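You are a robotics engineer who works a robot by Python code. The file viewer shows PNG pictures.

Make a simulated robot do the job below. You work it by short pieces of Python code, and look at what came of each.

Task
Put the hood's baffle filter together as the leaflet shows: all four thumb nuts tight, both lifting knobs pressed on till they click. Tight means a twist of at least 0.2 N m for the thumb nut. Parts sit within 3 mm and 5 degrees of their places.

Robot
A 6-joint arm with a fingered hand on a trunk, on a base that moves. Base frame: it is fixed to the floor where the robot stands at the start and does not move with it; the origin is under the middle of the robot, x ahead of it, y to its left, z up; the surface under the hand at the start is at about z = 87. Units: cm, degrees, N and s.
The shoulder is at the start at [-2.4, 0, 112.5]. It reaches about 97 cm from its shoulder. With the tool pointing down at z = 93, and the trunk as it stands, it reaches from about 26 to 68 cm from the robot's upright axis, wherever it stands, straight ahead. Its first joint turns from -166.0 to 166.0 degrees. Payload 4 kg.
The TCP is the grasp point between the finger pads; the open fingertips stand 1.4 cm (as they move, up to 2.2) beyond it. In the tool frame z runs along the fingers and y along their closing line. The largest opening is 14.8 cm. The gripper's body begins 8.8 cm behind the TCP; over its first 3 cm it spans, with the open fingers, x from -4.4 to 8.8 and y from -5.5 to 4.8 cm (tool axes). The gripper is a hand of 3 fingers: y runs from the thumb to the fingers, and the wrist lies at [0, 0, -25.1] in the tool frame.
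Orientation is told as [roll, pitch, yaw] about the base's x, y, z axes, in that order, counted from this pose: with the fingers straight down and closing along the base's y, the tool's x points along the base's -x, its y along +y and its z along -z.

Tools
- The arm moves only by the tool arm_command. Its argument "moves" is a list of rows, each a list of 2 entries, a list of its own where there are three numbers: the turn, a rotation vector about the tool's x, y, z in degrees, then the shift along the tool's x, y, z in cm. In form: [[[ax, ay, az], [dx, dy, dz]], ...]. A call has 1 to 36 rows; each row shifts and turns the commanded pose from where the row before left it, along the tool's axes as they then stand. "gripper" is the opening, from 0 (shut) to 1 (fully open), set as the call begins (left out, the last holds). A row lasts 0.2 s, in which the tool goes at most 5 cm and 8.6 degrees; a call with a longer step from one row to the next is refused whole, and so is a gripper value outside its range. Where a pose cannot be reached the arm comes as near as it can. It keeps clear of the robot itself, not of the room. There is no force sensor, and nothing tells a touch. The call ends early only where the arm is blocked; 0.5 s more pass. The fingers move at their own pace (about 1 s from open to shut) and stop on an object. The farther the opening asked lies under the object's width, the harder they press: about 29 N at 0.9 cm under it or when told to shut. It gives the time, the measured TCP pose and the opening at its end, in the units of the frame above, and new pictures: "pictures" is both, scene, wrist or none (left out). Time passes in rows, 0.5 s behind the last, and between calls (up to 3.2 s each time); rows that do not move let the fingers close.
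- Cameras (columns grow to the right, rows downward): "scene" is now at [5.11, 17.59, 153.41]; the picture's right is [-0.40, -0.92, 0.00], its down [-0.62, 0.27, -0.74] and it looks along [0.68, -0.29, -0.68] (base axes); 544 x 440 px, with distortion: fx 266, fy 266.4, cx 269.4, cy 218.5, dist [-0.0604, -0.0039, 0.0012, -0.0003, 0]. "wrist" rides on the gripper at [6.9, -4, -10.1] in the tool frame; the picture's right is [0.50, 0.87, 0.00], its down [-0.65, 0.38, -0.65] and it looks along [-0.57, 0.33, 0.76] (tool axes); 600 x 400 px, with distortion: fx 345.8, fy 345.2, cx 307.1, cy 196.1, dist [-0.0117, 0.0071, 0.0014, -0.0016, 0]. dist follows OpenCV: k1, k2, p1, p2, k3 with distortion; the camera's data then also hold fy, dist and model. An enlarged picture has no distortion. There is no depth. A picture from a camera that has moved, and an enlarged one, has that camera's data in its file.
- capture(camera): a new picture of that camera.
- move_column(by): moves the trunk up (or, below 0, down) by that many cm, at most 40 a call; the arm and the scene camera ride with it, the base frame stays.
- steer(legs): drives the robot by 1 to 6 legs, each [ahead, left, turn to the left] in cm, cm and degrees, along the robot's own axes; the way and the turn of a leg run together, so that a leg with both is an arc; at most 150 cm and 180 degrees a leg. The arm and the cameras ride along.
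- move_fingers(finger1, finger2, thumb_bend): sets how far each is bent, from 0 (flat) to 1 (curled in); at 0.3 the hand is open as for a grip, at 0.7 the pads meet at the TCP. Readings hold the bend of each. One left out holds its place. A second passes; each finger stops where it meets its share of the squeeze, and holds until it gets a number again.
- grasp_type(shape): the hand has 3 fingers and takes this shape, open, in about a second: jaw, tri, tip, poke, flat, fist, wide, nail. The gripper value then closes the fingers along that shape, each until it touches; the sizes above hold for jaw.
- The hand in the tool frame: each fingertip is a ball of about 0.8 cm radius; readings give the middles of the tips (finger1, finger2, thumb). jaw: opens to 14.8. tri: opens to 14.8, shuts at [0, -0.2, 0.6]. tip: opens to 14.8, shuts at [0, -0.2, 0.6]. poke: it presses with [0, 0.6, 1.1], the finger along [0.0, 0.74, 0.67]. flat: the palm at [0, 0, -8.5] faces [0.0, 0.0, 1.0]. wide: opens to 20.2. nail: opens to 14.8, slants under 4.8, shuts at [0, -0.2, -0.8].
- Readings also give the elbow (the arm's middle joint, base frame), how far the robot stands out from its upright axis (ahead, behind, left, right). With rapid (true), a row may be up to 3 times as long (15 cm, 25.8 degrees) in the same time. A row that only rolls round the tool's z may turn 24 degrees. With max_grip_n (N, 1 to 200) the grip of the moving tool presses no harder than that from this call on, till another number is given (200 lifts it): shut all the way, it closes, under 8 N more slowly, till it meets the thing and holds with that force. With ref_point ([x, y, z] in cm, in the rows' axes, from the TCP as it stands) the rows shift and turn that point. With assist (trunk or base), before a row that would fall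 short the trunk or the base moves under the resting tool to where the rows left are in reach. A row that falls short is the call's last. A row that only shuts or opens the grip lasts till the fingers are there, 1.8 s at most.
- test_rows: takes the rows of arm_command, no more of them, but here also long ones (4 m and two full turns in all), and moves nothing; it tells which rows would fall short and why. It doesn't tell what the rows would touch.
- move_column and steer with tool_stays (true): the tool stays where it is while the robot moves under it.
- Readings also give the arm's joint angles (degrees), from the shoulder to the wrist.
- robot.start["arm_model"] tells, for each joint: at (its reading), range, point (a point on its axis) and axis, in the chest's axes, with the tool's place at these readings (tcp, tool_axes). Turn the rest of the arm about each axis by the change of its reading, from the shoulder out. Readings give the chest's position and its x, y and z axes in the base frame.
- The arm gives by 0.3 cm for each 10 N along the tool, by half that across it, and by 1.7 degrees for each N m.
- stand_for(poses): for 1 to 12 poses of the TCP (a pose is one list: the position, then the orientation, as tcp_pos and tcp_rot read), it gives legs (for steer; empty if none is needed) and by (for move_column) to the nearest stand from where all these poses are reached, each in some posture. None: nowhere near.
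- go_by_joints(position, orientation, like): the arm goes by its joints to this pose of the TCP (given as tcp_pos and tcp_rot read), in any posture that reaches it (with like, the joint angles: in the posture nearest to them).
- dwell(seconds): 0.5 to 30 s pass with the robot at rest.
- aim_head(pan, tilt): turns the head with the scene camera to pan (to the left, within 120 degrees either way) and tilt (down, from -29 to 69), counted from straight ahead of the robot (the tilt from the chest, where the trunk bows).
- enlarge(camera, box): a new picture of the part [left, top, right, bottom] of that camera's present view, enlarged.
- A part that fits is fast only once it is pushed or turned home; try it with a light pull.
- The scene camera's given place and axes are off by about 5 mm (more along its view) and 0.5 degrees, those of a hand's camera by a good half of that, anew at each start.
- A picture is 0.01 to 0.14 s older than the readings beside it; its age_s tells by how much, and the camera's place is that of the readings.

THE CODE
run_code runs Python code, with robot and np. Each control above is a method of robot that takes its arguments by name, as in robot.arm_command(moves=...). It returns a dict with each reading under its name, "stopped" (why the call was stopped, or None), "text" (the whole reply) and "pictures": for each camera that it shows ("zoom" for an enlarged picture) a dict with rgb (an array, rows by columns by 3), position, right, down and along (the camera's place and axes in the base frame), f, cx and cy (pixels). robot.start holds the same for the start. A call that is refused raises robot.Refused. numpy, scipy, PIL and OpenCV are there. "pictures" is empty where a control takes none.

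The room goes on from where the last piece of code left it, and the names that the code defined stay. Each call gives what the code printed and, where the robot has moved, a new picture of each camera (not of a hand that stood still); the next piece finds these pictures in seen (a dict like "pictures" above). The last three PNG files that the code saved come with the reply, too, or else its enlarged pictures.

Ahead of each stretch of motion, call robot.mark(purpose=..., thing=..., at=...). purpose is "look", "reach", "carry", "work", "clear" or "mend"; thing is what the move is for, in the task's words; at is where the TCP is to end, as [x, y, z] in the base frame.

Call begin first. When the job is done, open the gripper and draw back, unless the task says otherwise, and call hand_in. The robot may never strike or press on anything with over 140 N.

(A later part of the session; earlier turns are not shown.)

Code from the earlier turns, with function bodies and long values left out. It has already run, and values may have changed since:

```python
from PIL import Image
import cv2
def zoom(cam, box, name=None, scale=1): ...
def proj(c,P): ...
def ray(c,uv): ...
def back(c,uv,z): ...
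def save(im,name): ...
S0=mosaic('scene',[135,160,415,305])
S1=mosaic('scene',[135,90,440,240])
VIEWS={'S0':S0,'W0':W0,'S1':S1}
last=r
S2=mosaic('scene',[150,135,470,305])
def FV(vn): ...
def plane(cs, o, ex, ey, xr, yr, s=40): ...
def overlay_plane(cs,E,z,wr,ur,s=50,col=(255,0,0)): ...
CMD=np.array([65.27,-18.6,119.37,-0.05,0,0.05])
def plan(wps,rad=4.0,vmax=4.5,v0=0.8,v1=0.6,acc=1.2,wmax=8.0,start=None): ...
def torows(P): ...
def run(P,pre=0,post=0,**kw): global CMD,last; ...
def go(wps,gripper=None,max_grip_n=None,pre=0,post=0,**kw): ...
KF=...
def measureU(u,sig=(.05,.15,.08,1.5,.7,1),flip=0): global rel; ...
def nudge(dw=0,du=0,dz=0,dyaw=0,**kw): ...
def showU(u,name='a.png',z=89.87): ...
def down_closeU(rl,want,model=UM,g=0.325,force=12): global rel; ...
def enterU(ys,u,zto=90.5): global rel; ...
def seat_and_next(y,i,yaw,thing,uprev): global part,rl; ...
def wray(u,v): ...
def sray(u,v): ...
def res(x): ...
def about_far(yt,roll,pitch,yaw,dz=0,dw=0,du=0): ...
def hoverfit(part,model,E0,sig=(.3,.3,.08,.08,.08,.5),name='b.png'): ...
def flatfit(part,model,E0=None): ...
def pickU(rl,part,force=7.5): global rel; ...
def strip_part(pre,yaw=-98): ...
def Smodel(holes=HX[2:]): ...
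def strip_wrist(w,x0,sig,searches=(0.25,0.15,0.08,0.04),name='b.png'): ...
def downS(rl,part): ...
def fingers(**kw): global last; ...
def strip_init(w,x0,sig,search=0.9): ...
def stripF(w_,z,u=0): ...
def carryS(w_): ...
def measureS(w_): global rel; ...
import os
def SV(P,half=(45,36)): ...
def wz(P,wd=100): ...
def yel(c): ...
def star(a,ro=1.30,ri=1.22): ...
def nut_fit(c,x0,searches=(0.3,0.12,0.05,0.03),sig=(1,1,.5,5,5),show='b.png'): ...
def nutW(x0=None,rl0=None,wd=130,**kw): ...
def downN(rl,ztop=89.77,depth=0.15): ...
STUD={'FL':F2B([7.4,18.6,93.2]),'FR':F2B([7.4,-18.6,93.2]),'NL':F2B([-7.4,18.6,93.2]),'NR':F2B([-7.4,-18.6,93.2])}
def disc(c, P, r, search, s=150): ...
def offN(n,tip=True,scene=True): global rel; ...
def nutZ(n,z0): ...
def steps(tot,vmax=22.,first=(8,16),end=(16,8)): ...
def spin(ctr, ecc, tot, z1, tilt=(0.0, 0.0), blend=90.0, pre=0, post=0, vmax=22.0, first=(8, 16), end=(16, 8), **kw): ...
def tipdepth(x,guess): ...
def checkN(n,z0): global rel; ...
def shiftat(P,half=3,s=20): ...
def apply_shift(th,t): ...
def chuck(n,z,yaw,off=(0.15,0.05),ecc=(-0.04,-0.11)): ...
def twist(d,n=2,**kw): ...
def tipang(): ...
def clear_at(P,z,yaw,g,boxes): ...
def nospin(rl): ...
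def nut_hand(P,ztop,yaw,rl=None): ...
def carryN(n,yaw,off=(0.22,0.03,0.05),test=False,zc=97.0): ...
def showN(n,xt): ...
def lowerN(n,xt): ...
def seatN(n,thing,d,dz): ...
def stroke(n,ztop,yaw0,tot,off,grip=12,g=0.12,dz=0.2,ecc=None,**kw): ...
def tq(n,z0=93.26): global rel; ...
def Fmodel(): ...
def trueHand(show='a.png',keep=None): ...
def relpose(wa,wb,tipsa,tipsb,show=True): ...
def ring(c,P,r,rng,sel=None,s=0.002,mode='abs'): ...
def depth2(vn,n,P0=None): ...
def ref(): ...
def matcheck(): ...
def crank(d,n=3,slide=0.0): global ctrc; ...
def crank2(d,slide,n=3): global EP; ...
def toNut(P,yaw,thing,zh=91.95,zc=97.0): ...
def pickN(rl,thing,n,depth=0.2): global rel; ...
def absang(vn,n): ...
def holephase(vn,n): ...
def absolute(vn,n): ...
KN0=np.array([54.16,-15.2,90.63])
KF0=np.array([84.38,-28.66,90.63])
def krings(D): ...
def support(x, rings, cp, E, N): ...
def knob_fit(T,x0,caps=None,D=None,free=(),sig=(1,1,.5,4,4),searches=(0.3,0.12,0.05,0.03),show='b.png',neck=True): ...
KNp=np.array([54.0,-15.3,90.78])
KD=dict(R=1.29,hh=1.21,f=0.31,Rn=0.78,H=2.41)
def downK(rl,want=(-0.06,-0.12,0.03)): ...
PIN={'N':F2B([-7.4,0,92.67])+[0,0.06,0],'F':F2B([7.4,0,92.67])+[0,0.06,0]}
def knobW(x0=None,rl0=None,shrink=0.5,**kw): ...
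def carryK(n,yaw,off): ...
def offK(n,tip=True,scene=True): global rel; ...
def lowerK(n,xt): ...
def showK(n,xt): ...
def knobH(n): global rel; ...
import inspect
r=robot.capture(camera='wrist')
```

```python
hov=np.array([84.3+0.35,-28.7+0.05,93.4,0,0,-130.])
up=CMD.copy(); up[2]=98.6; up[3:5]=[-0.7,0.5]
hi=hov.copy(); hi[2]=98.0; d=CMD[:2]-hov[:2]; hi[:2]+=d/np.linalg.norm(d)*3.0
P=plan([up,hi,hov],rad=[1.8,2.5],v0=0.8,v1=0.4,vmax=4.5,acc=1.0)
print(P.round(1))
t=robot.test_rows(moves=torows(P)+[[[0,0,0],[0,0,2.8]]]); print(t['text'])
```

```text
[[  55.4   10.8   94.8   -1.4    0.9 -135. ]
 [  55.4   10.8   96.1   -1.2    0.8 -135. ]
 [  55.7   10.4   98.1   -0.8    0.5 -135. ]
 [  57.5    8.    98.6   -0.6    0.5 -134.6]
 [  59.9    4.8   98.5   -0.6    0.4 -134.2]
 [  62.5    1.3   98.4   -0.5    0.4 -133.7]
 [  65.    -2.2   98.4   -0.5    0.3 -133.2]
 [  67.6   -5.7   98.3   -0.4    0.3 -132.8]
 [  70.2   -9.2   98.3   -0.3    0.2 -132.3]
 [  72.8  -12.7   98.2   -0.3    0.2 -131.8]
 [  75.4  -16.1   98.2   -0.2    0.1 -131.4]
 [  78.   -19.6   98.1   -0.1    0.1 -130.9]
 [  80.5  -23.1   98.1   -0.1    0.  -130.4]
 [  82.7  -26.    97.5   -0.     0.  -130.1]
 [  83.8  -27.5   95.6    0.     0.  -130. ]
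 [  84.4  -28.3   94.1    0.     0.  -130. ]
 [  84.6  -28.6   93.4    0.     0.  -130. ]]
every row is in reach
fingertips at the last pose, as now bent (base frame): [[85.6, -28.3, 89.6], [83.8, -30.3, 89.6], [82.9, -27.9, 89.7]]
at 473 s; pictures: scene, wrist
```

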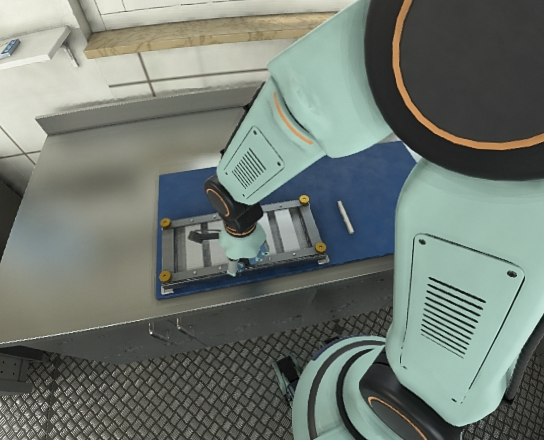

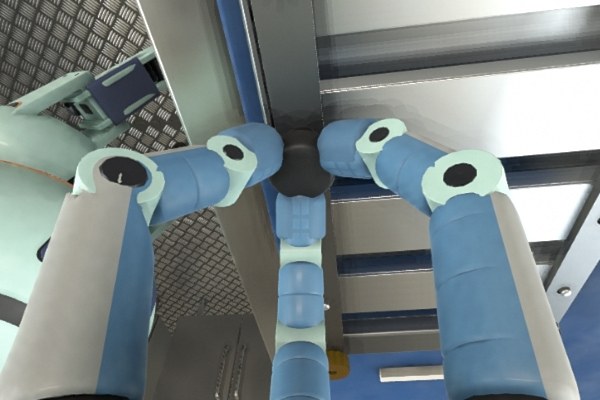

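```python
robot.mark(purpose='clear',thing='first lifting knob',at=[55.1,10.7,97.5])
run(np.array([CMD]),pre=1,gripper=0.29)
print(last['fingertips'])
robot.mark(purpose='reach',thing='second lifting knob',at=[84.3,-28.7,90.8])
run(P)
rl,x=knobW(np.r_[84.3,-28.7,90.76,0,0,0],sig=(1,1,.3,.2,.2),searches=(0.5,0.25,0.1,0.05,0.03))
```

```text
t 474.4 cmd [  55.42   10.8    94.85   -1.42    0.93 -135.  ] err [-0.43 -0.08 -0.38  0.02  0.07 -0.3 ] grip 4.37 bend [0.58, 0.58, 0.58] tips [[2.58, 1.46, 0.56], [-2.61, 1.45, 0.57], [-0.02, -2.89, 0.6]] q [-23.8, 10.0, 0.0, 132.2, -2.7, 30.5, 71.2] 
[[2.58, 1.46, 0.56], [-2.61, 1.45, 0.57], [-0.02, -2.89, 0.6]]
t 478.0 cmd [  84.65  -28.65   93.4     0.      0.   -130.  ] err [-0.51 -0.24 -0.45 -0.3   0.1  -0.1 ] grip 4.41 bend [0.58, 0.58, 0.58] tips [[2.58, 1.46, 0.56], [-2.61, 1.45, 0.57], [-0.02, -2.89, 0.6]] q [22.5, 50.9, 0.0, 57.3, 3.4, 64.9, 16.6] 
knob [ 84.25 -28.8   90.78   0.02   0.04   0.  ] sd [0.   0.01 0.01 0.2  0.19] inl 139 / 144 {}
 rel [-0.21  0.02 -2.09  0.21 -0.17  0.  ] bottom [-0.2   0.03 -4.5 ]
at 478 s; pictures: scene, wrist, b.png
```

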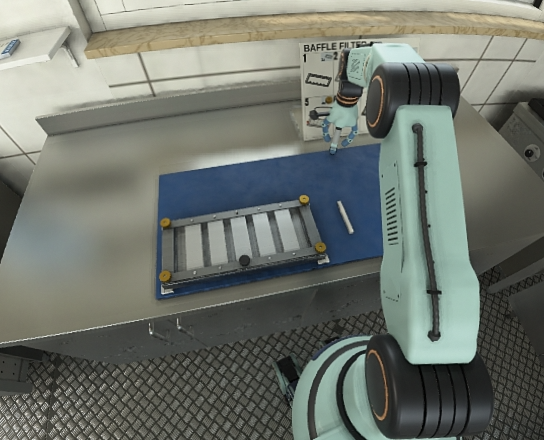

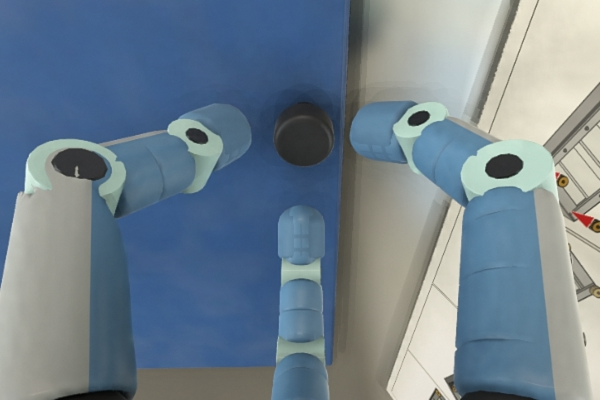

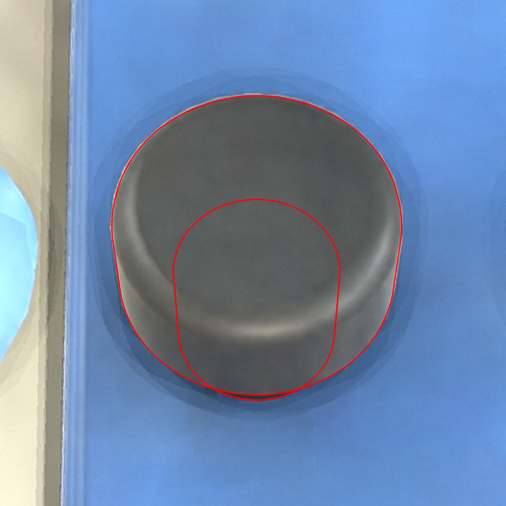

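```python
r2,x=downK(rl)
```

```text
[ 0.203  0.022 -2.174  0.     0.     0.   ]
t 479.2 cmd [  84.85  -28.63   91.23    0.      0.   -130.  ] err [-0.67 -0.18 -0.56 -0.2   0.1  -0.1 ] grip 4.41 bend [0.58, 0.58, 0.58] tips [[2.58, 1.46, 0.56], [-2.61, 1.45, 0.57], [-0.02, -2.89, 0.6]] q [22.3, 52.5, 0.0, 57.7, 3.4, 62.8, 16.6] 
knob [  84.16  -28.76   90.64   -0.29   -0.04 -130.25] sd [0.   0.01 0.01 0.21 0.2 ] inl 168 / 176 {}
 rel [-0.1  -0.   -0.   -0.13 -0.32  0.  ] bottom [-0.09 -0.01 -2.41]
at 479 s; pictures: scene, wrist, b.png
```

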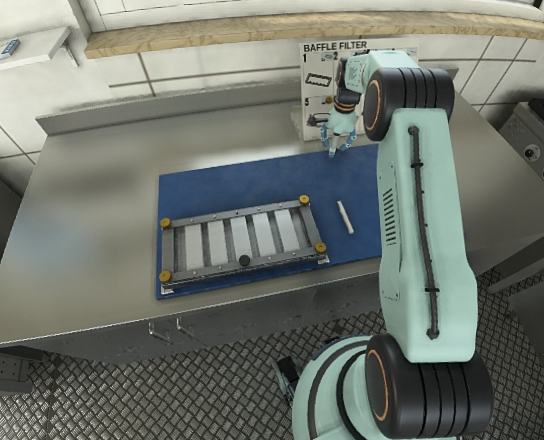

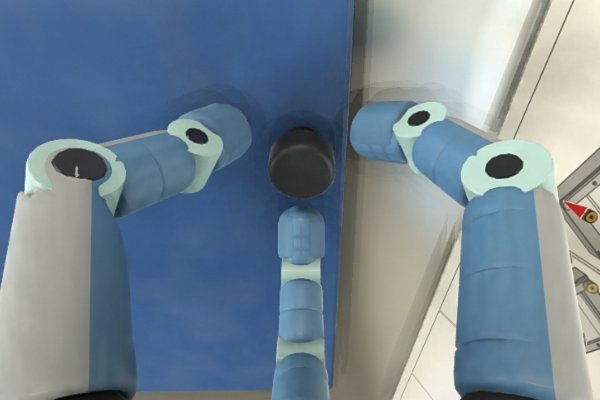

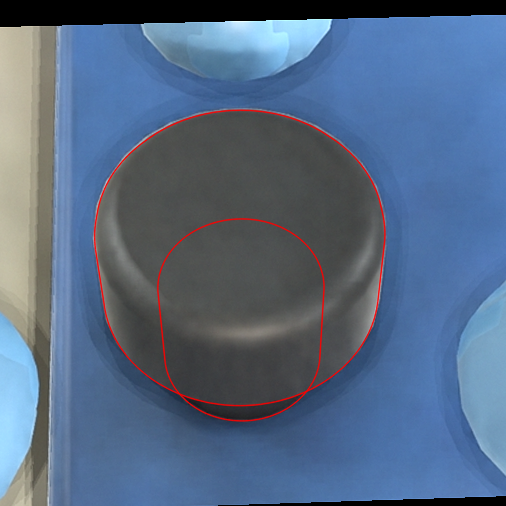

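```python
run(np.array([CMD]),pre=1,gripper=0.12,max_grip_n=14)
robot.mark(purpose='carry',thing='second lifting knob',at=[69.6,8.5,94.2])
h=CMD.copy(); h[2]+=1.5
go([h],vmax=0.8,v0=0.4,v1=0.5)
rel,x=knobW(rl0=[-0.1,-0.08,0.14,0,0,0],sig=(.5,.5,.3,3,3),searches=(0.12,0.07,0.04,0.03))
```

```text
t 480.5 cmd [  84.85  -28.63   91.23    0.      0.   -130.  ] err [-0.69 -0.18 -0.54 -0.2   0.1  -0.1 ] grip 2.28 bend [0.65, 0.66, 0.64] tips [[1.65, 0.87, 0.52], [-1.52, 0.81, 0.47], [-0.02, -1.8, 0.57]] q [22.3, 52.5, 0.0, 57.8, 3.4, 62.8, 16.6] 
t 481.4 cmd [  84.85  -28.63   92.73    0.      0.   -130.  ] err [-0.54 -0.16 -0.66 -0.2   0.1  -0.1 ] grip 2.31 bend [0.65, 0.66, 0.64] tips [[1.65, 0.87, 0.52], [-1.4, 0.87, 0.48], [0.04, -1.68, 0.49]] q [22.4, 51.4, 0.0, 57.5, 3.4, 64.1, 16.6] 
knob [  84.24  -28.66   92.16    0.38   -0.92 -130.24] sd [0.01 0.01 0.01 0.35 0.26] inl 110 / 122 {}
 rel [-0.15 -0.02  0.06  0.55 -1.14  0.  ] bottom [-0.1  -0.   -2.35]
at 481 s; pictures: scene, wrist, b.png
```

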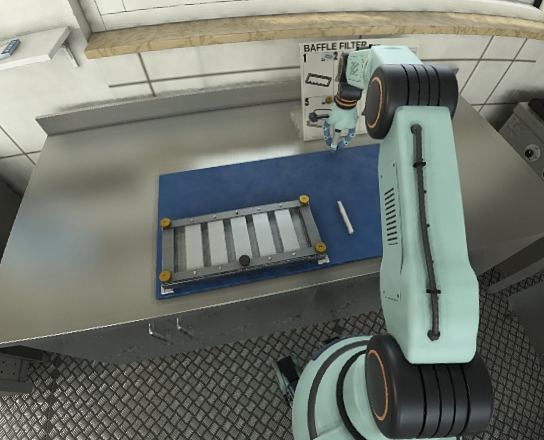

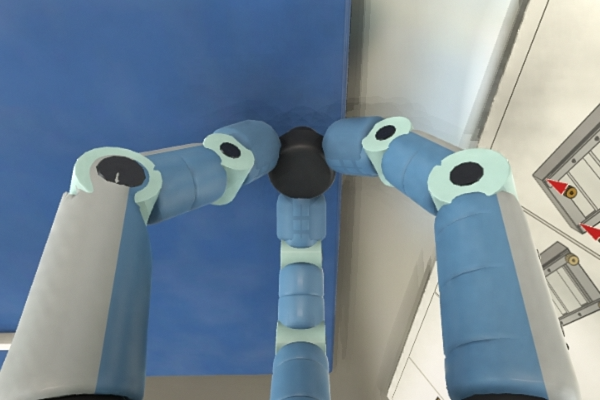

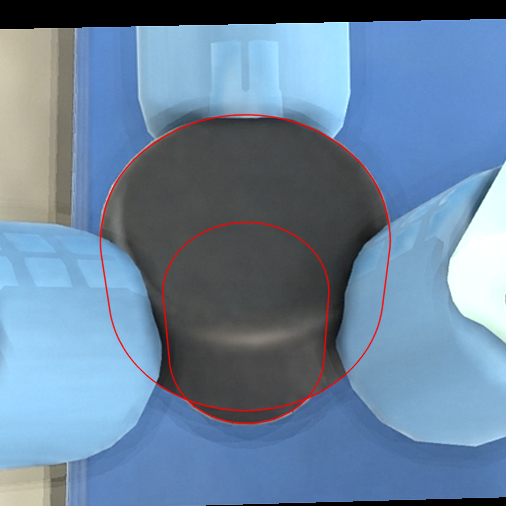

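```python
carryK('F',-140,(0.4,0.1,0.45))
xt,e=offK('F')
```

```text
t 484.9 cmd [  69.89    8.52   97.37   -0.55    1.14 -140.01] err [-0.44 -0.12 -0.44 -0.05 -0.04 -0.29] grip 2.26 bend [0.65, 0.66, 0.64] tips [[1.65, 0.87, 0.52], [-1.4, 0.87, 0.48], [0.04, -1.68, 0.49]] q [-14.8, 21.0, 0.0, 106.5, -1.3, 44.4, 65.9] 
knob [  69.47    8.59   97.04    0.16   -0.11 -140.14] sd [0.01 0.01 0.01 0.34 0.26] inl 110 / 119 {}
 rel [-0.2  -0.03  0.07  0.75 -1.2   0.  ] bottom [-0.15  0.01 -2.34]
 pin shoulder in wrist view [ 0.01 -0.05 -0.17] 4.63
knob [  69.43    8.7    97.04    0.16   -0.11 -140.14] sd [0.01 0.01 0.   0.01 0.01] inl 49 / 153 {}
 knob in scene view [-0.04  0.11 -0.  ]
 D [-0.01  0.06 -0.  ] bottom-pin [-0.13  0.11  1.95] tilt [-0.017  0.195]
at 485 s; pictures: scene, wrist, b.png, c.png, a.png
```

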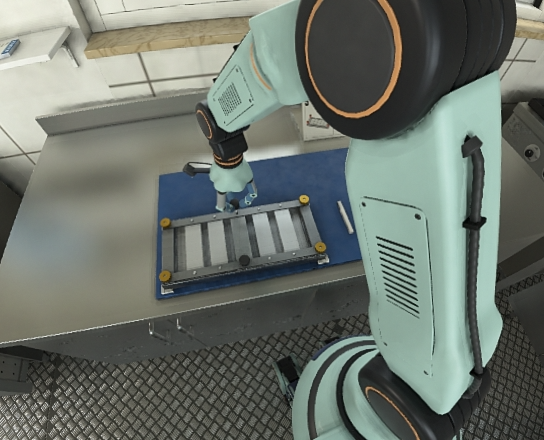

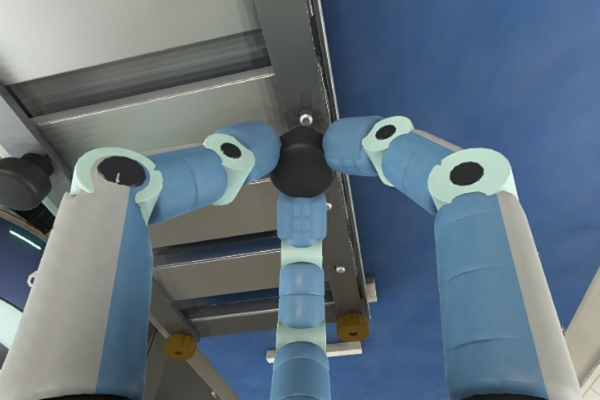

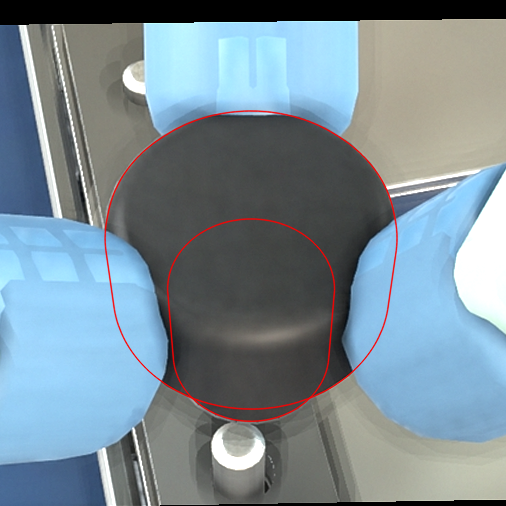

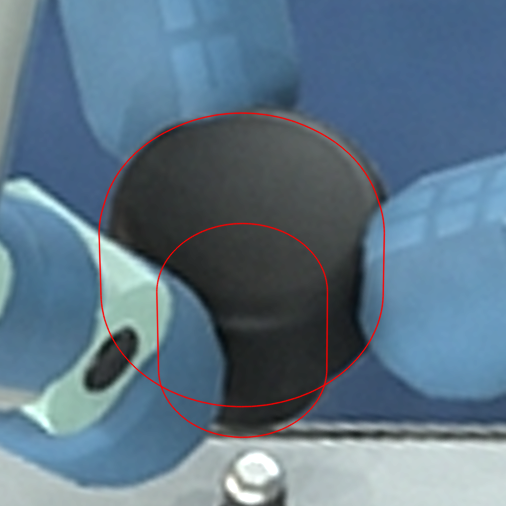

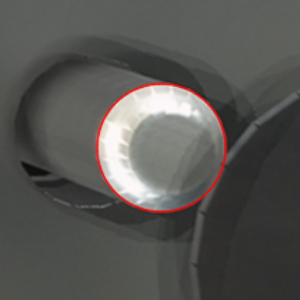

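```python
xt[1]-=0.04
xt,e=lowerK('F',xt); showK('F',xt)
```

```text
[ 0.127 -0.074 -1.755 -0.16   0.109 -0.003]
t 486.1 cmd [  70.01    8.45   95.61   -0.71    1.25 -140.01] err [-0.49 -0.11 -0.55  0.01 -0.15 -0.29] grip 2.26 bend [0.65, 0.66, 0.64] tips [[1.65, 0.87, 0.52], [-1.4, 0.87, 0.48], [0.04, -1.68, 0.49]] q [-14.5, 22.9, 0.0, 107.0, -1.2, 42.0, 65.6] 
knob [  69.54    8.53   95.2     0.26    0.07 -140.29] sd [0.01 0.01 0.01 0.37 0.26] inl 105 / 120 {}
 rel [-0.2  -0.04  0.08  1.03 -1.05  0.  ] bottom [-0.15  0.01 -2.33]
knob [  69.51    8.57   95.2     0.26    0.07 -140.29] sd [0.01 0.01 0.   0.01 0.01] inl 64 / 153 {}
 knob in scene view [-0.03  0.04 -0.  ]
 D [-0.02  0.03 -0.01] bottom-pin [-0.05  0.02  0.1 ] tilt [-0.223  0.155]
at 486 s; pictures: scene, wrist, b.png, c.png, a.png
```

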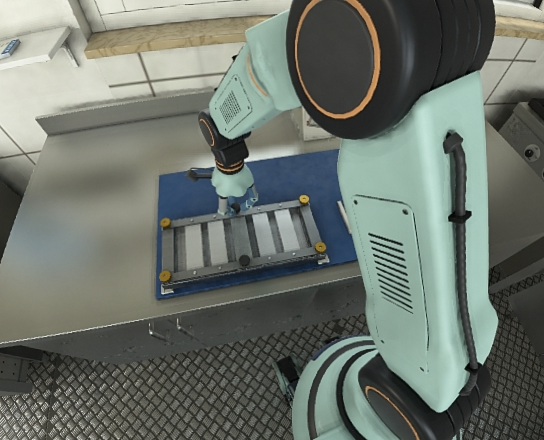

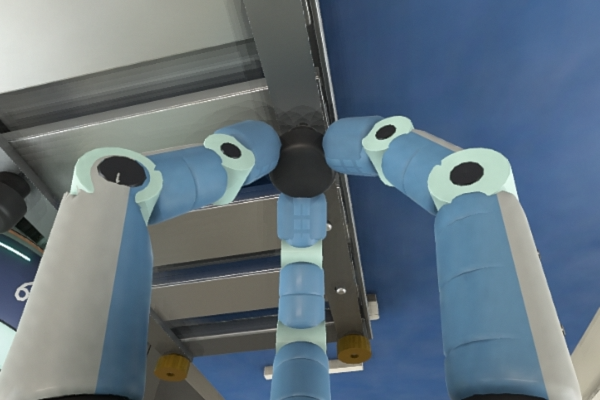

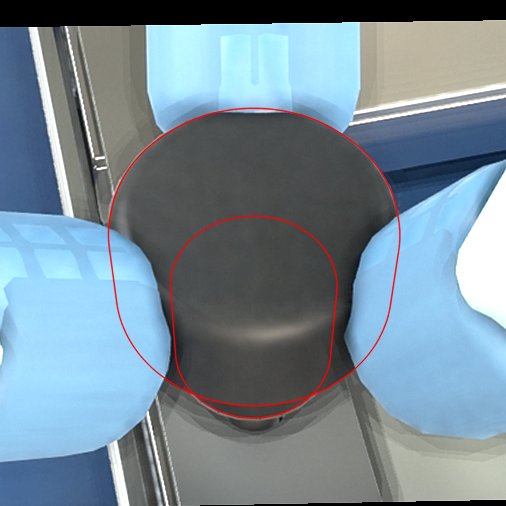

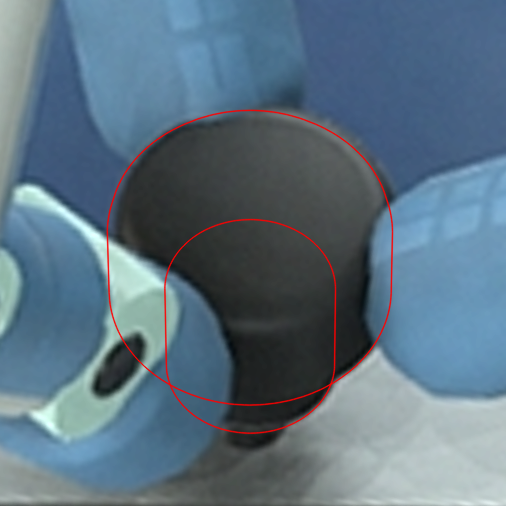

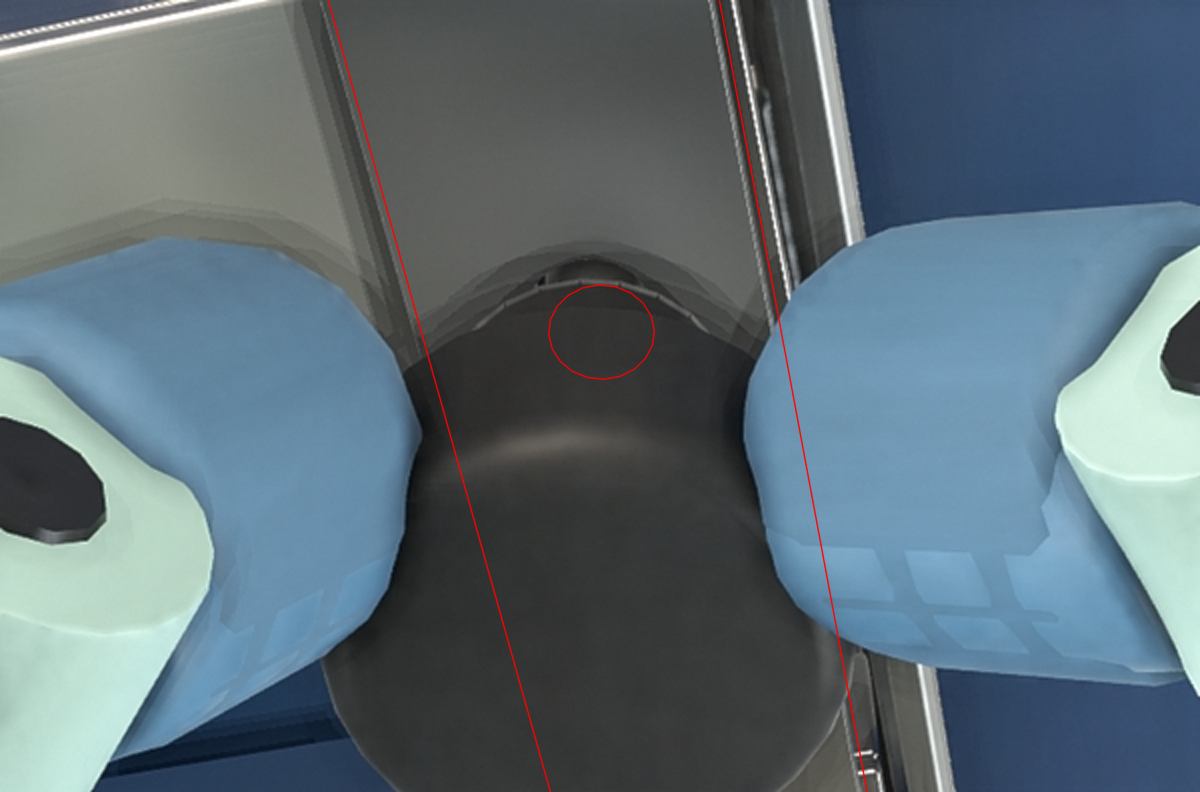

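```python
robot.mark(purpose='work',thing='second lifting knob',at=[69.6,8.5,94.1])
h=CMD.copy(); h[:3]+=[0.02,0.02,-0.75]
go([h],vmax=0.25,v0=0.2,v1=0.15)
x,y=knobH('F')
```

```text
t 486.9 cmd [  70.03    8.47   94.86   -0.71    1.25 -140.01] err [-0.44 -0.26 -0.4   0.01 -0.15 -0.29] grip 2.14 bend [0.67, 0.68, 0.65] tips [[1.37, 0.78, 0.39], [-1.01, 0.76, 0.44], [-0.02, -1.46, 0.45]] q [-14.4, 23.7, 0.0, 107.1, -1.2, 41.2, 65.5] 
knob [  69.61    8.49   94.52    0.1    -0.07 -140.25] sd [0.01 0.01 0.02 0.39 0.29] inl 88 / 91 {}
 rel [-0.25 -0.06  0.13  0.82 -1.26  0.  ] bottom [-0.2  -0.03 -2.28]
 strip z 91.94 knob top over strip 2.57 | knob z by hand reading 94.52 cmd-knob 0.35
at 487 s; pictures: scene, wrist, b.png
```

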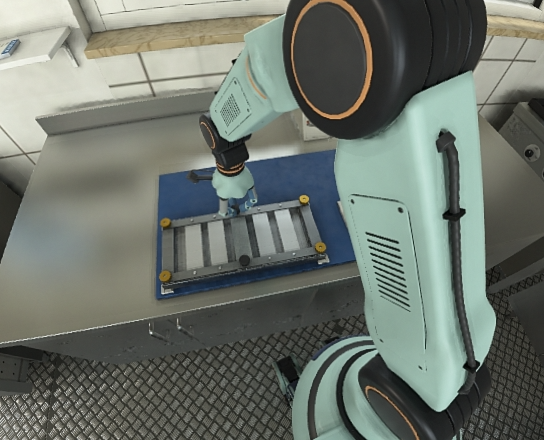

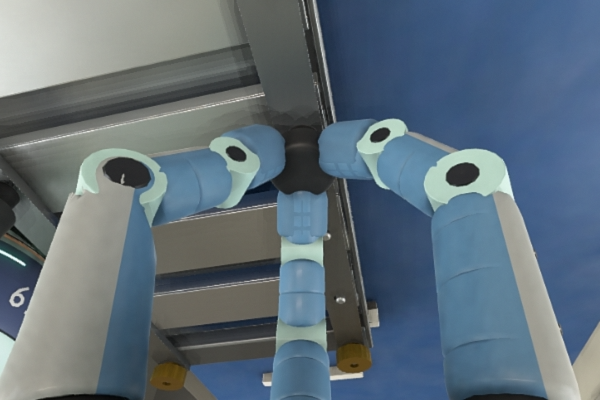

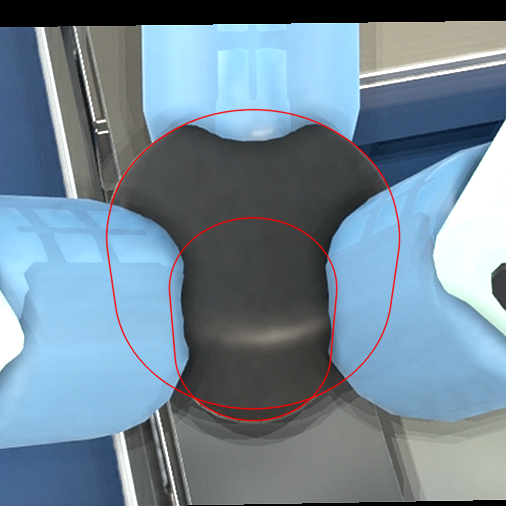

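```python
h=CMD.copy(); h[2]-=0.65
go([h],vmax=0.25,v0=0.2,v1=0.15)
x,y=knobH('F')
```

```text
t 488.0 cmd [  70.03    8.47   94.21   -0.71    1.25 -140.01] err [-0.48 -0.15 -0.08  0.01  0.05 -0.19] grip 2.14 bend [0.67, 0.69, 0.65] tips [[1.37, 0.78, 0.39], [-1.12, 0.63, 0.45], [-0.02, -1.46, 0.45]] q [-14.3, 23.9, 0.0, 107.4, -1.1, 40.5, 65.4] 
knob [  69.54    8.54   94.34   -0.95    0.3  -140.33] sd [0.01 0.01 0.02 0.63 0.43] inl 80 / 96 {}
 rel [-0.31 -0.1   0.23 -0.22 -0.98  0.  ] bottom [-0.27 -0.11 -2.18]
 strip z 91.98 knob top over strip 2.35 | knob z by hand reading 94.34 cmd-knob -0.12
at 488 s; pictures: scene, wrist, b.png
```

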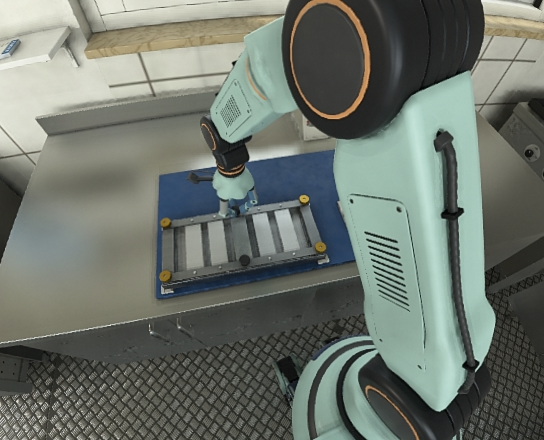

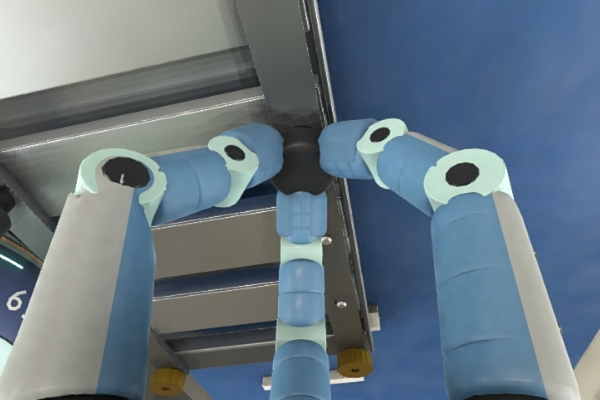

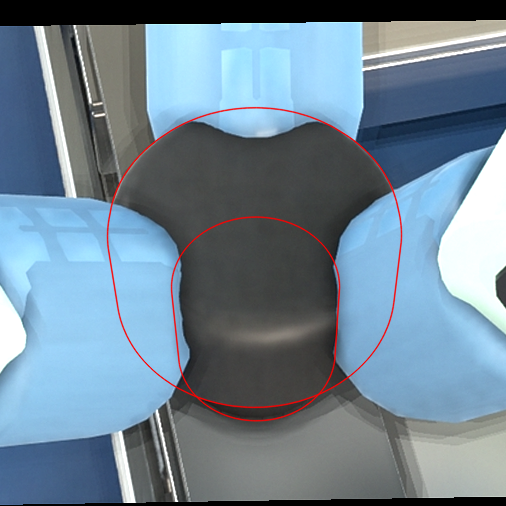

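```python
h=CMD.copy(); h[2]-=0.4
go([h],vmax=0.25,v0=0.2,v1=0.15)
x,y=knobH('F')
```

```text
t 488.9 cmd [  70.03    8.47   93.81   -0.71    1.25 -140.01] err [-0.52 -0.12  0.17  0.11  0.15 -0.19] grip 2.13 bend [0.67, 0.69, 0.65] tips [[1.2, 0.77, 0.38], [-1.06, 0.63, 0.24], [-0.02, -1.46, 0.45]] q [-14.4, 24.1, 0.0, 107.3, -1.1, 40.3, 65.4] 
knob [  69.67    8.57   94.31   -0.91    0.34 -140.26] sd [0.01 0.01 0.02 0.5  0.37] inl 86 / 102 {}
 rel [-0.29 -0.09  0.32 -0.25 -1.08  0.  ] bottom [-0.24 -0.1  -2.09]
 strip z 91.93 knob top over strip 2.38 | knob z by hand reading 94.31 cmd-knob -0.5
at 489 s; pictures: scene, wrist, b.png
```

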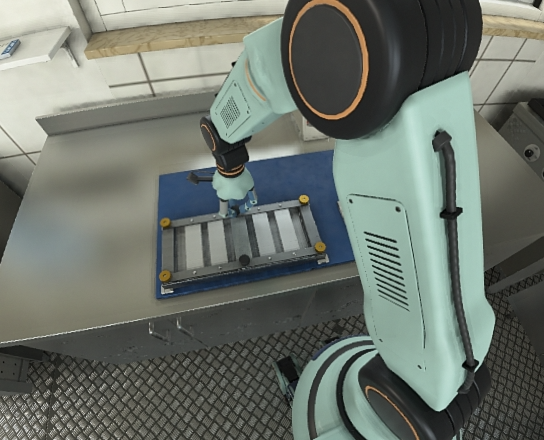

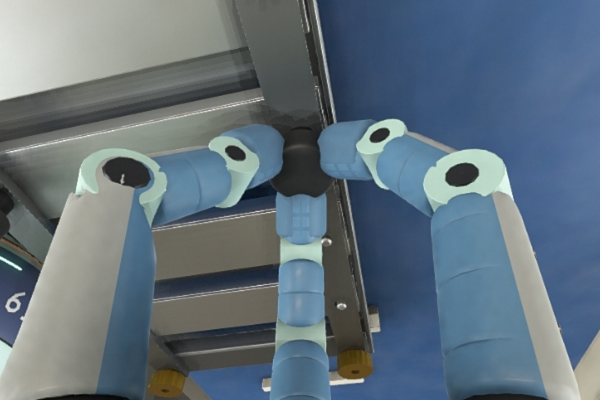

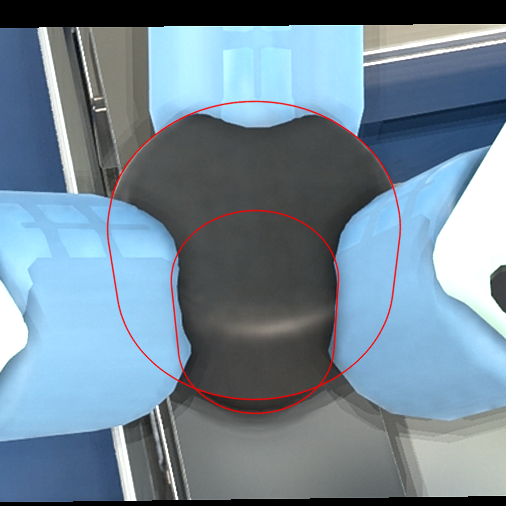

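```python
h=CMD.copy(); h[2]+=1.12
go([h],vmax=0.35,v0=0.3,v1=0.15)
x,y=knobH('F')
```

```text
t 490.2 cmd [  70.03    8.47   94.93   -0.71    1.25 -140.01] err [-0.47 -0.23 -0.63  0.01 -0.25 -0.19] grip 2.0 bend [0.66, 0.68, 0.65] tips [[1.47, 0.8, 0.53], [-1.15, 0.68, 0.38], [-0.02, -1.46, 0.45]] q [-14.4, 23.8, 0.0, 107.2, -1.2, 41.0, 65.5] 
knob [  69.72    8.63   94.32   -1.76   -0.35 -140.29] sd [0.01 0.01 0.02 0.6  0.44] inl 80 / 99 {}
 rel [-0.28 -0.05  0.08 -1.1  -1.39  0.  ] bottom [-0.22 -0.1  -2.32]
 strip z 91.96 knob top over strip 2.36 | knob z by hand reading 94.32 cmd-knob 0.61
at 490 s; pictures: scene, wrist, b.png
```

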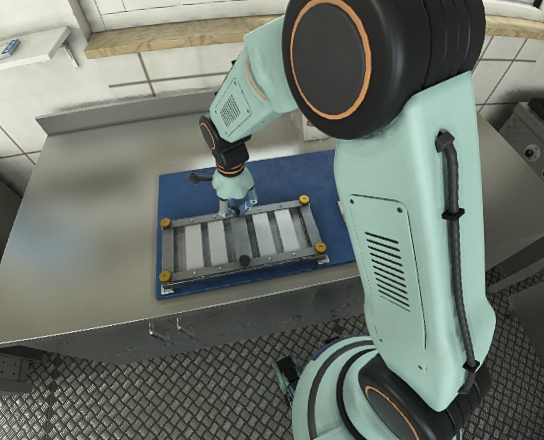

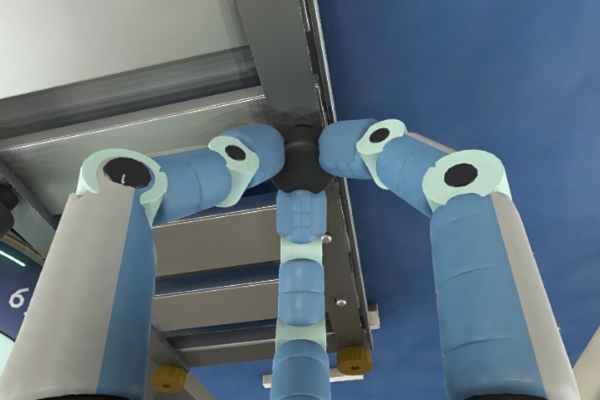

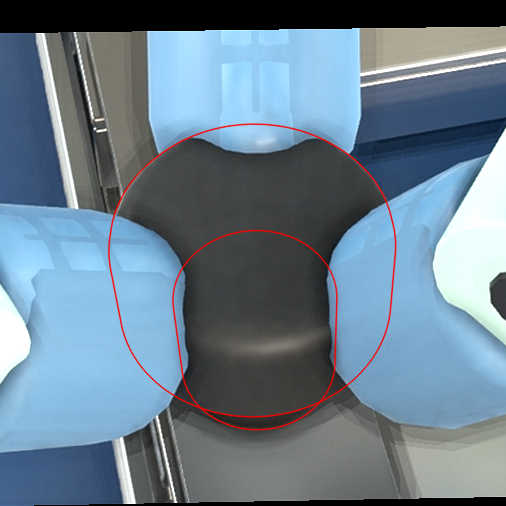

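```python
h=CMD.copy(); h[2]+=0.25
go([h],vmax=0.25,v0=0.2,v1=0.15)
x,y=knobH('F')
```

```text
t 490.9 cmd [  70.03    8.47   95.18   -0.71    1.25 -140.01] err [-0.36 -0.06 -0.69  0.11 -0.15 -0.19] grip 2.03 bend [0.66, 0.68, 0.65] tips [[1.47, 0.8, 0.53], [-1.15, 0.68, 0.38], [0.07, -1.57, 0.42]] q [-14.4, 23.6, 0.0, 107.1, -1.2, 41.3, 65.6] 
knob [  69.61    8.53   94.34   -3.55   -1.22 -140.32] sd [0.01 0.01 0.02 0.53 0.4 ] inl 76 / 93 {}
 rel [-0.26 -0.05 -0.15 -2.92 -2.28  0.  ] bottom [-0.16 -0.17 -2.55]
 strip z 91.98 knob top over strip 2.35 | knob z by hand reading 94.34 cmd-knob 0.85
at 491 s; pictures: scene, wrist, b.png
```

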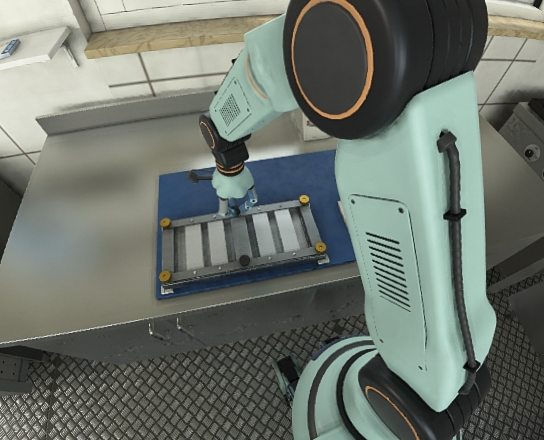

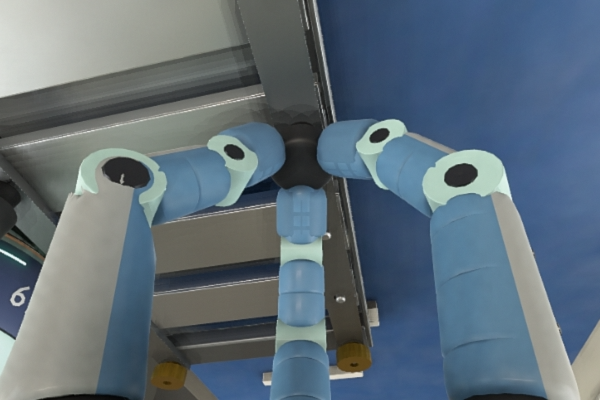

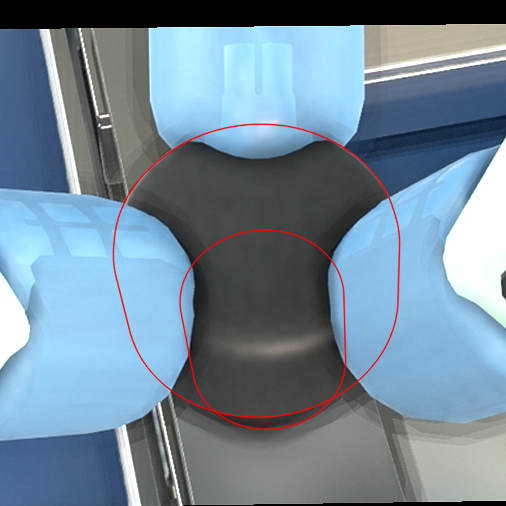

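```python
robot.mark(purpose='clear',thing='second lifting knob',at=[62,-16,113])
h1=CMD.copy(); h1[2]=101; h1[3:5]=[-0.4,0.6]
h2=np.array([62,-16,113.5,0,0,-130.])
P=plan([h1,h2],rad=3.0,v0=0.8,v1=0.8,vmax=4.5,acc=1.1)
print(P.round(1)); t=robot.test_rows(moves=torows(P)); print(t['text'])
assert 'every row is in reach' in t['text']
run(np.array([CMD]),pre=1,gripper=0.29)
run(P,gripper=0.8)
```

```text
[[  70.     8.5   95.2   -0.7    1.3 -140. ]
 [  70.     8.5   96.4   -0.6    1.1 -140. ]
 [  70.     8.4   98.6   -0.5    0.9 -140. ]
 [  69.6    7.2  101.4   -0.4    0.6 -139.5]
 [  68.5    3.9  103.3   -0.3    0.5 -138.1]
 [  67.3    0.3  105.2   -0.3    0.4 -136.7]
 [  66.2   -3.3  107.    -0.2    0.3 -135.2]
 [  65.    -6.9  108.8   -0.1    0.2 -133.7]
 [  63.9  -10.3  110.6   -0.1    0.1 -132.3]
 [  63.   -13.   112.    -0.     0.1 -131.2]
 [  62.4  -14.9  113.    -0.     0.  -130.4]
 [  62.   -16.   113.5    0.     0.  -130. ]]
every row is in reach
fingertips at the last pose, as now bent (base frame): [[63.0, -15.6, 112.5], [61.3, -17.5, 112.6], [60.3, -15.1, 112.5]]
t 492.0 cmd [  70.03    8.47   95.18   -0.71    1.25 -140.01] err [-0.52 -0.23 -0.56  0.11 -0.15 -0.19] grip 4.27 bend [0.59, 0.59, 0.58] tips [[2.4, 1.5, 0.62], [-2.6, 1.53, 0.62], [0.04, -2.9, 0.54]] q [-14.4, 23.4, 0.0, 107.1, -1.2, 41.5, 65.6] 
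t 494.6 cmd [  62.   -16.   113.5    0.     0.  -130. ] err [-0.45 -0.13 -0.32 -0.2  -0.1  -0.4 ] grip 11.58 bend [0.38, 0.38, 0.39] tips [[5.82, 3.5, 0.61], [-5.67, 3.29, 0.65], [0.05, -6.74, 0.62]] q [19.0, -0.8, 0.0, 108.5, 2.7, 65.2, 20.6]
at 495 s; pictures: scene, wrist
```

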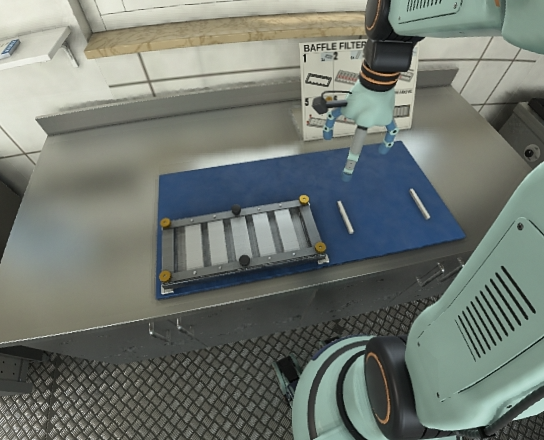

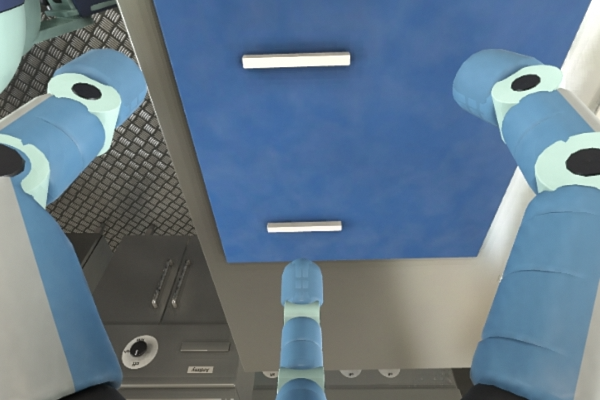

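```python
a=zoom('scene',[148,185,338,305]); save(cv2.resize(a['rgb'],None,fx=1200/a['rgb'].shape[1],fy=1200/a['rgb'].shape[1],interpolation=cv2.INTER_CUBIC),'a.png')
ims=[]
for n in 'NF':
    S=PIN[n]; T=SV(S+[0,0,0.6]); xs,_=knob_fit(T,np.r_[S[:2],94.28,0,0,0],sig=(.3,.3,.001,.01,.01),searches=(0.2,0.12,0.08),show='k.png'); print(n,(xs[:2]-S[:2]).round(2)); ims.append(np.array(Image.open('k.png')))
os.remove('k.png')
save(np.hstack(ims),'b.png')
ims=[]
for n,S in STUD.items():
    S=np.array(S,float); P_=np.r_[S[:2],92.6]; T=SV(P_); cp=T[0]['position']; d=P_-cp; d/=np.linalg.norm(d); ex=np.cross(d,[0,0,1]); ex/=np.linalg.norm(ex); ey=np.cross(ex,d)
    ims.append(np.clip(plane(T,P_,ex,ey,(-4,4),(-4,4),40)*1.3,0,255).astype(np.uint8))
save(np.hstack(ims),'c.png')
```

```text
knob [54.98 10.78 94.28 -0.    0.    0.  ] sd [0.   0.   0.   0.01 0.01] inl 124 / 134 {}
N [0.03 0.01]
knob [69.6   8.56 94.28 -0.   -0.    0.  ] sd [0.   0.   0.   0.01 0.01] inl 126 / 193 {}
F [0.02 0.02]
at 495 s; pictures: a.png, b.png, c.png
```

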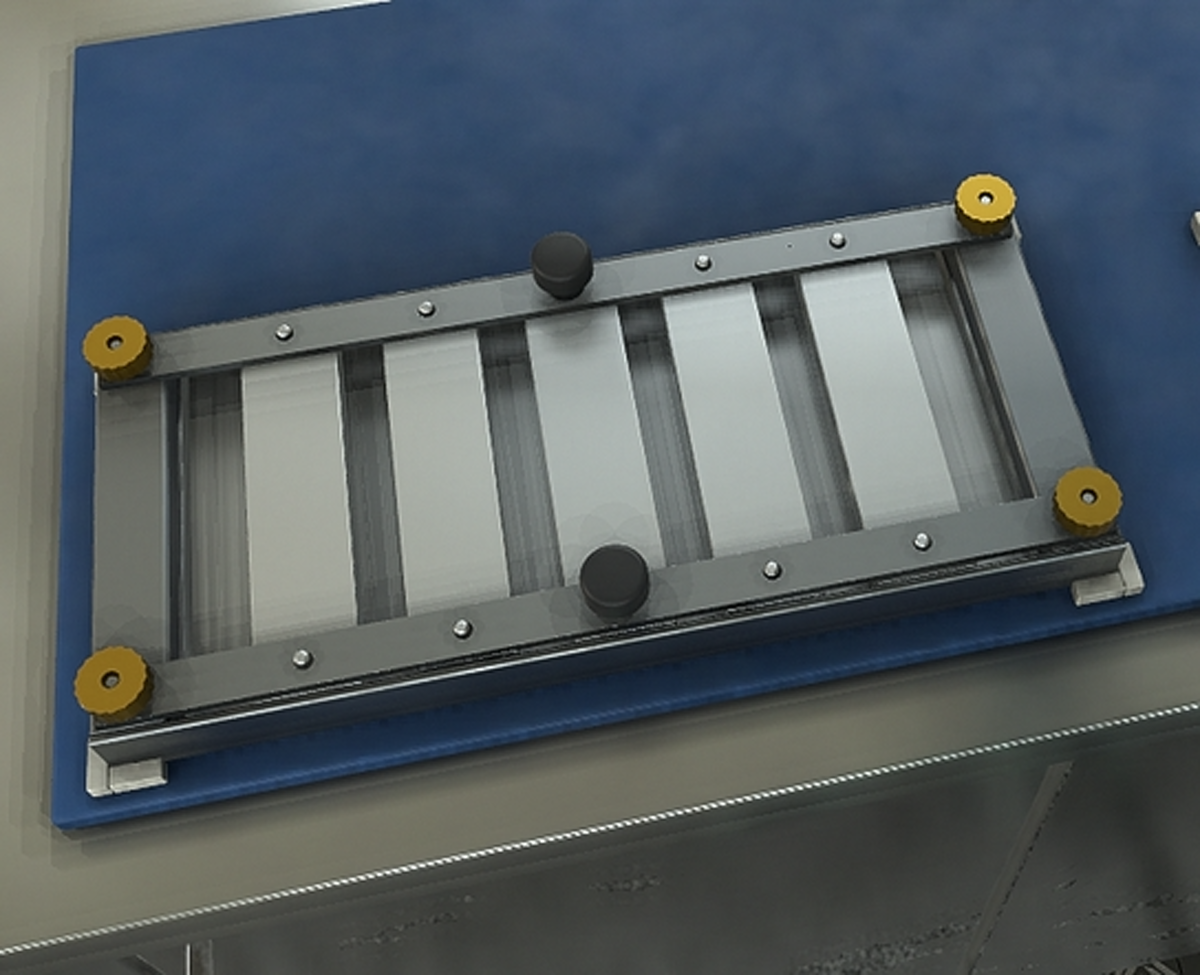

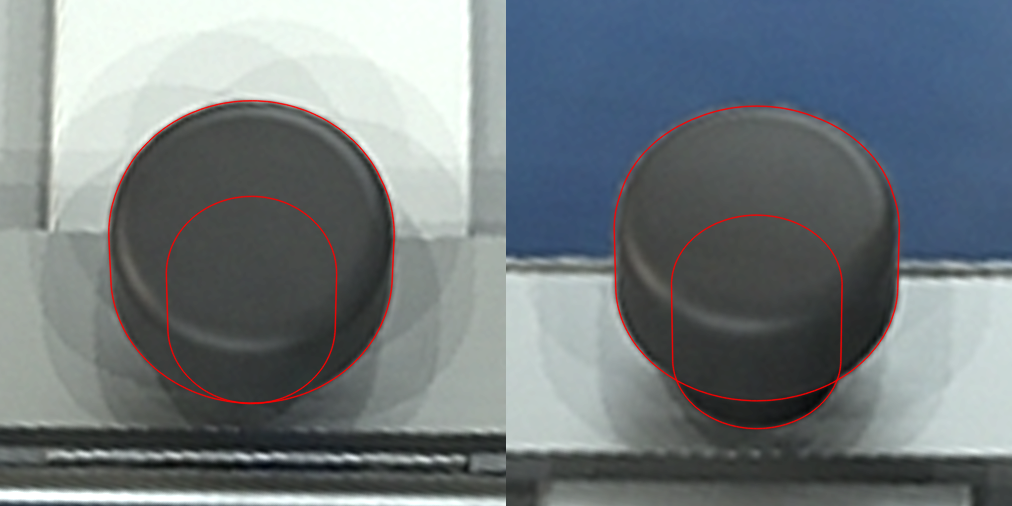

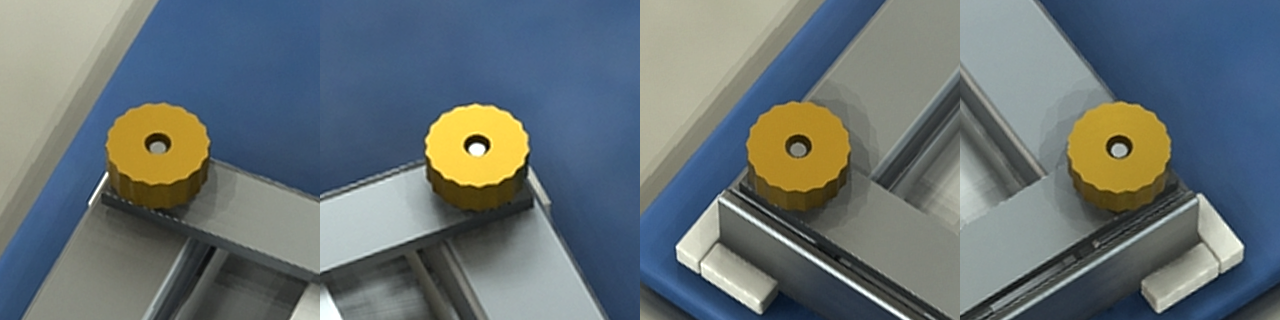

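```python
a=zoom('scene',[292,30,432,146]); save(cv2.resize(a['rgb'],None,fx=1000/a['rgb'].shape[1],fy=1000/a['rgb'].shape[1],interpolation=cv2.INTER_CUBIC),'a.png')
save(cv2.resize(robot.start['pictures']['scene']['rgb'],None,fx=1.6,fy=1.6,interpolation=cv2.INTER_CUBIC),'b.png')
save(cv2.resize(robot.capture(camera='scene')['pictures']['scene']['rgb'],None,fx=1.6,fy=1.6,interpolation=cv2.INTER_CUBIC),'c.png')
```

```text
at 495 s; pictures: a.png, b.png, c.png
```

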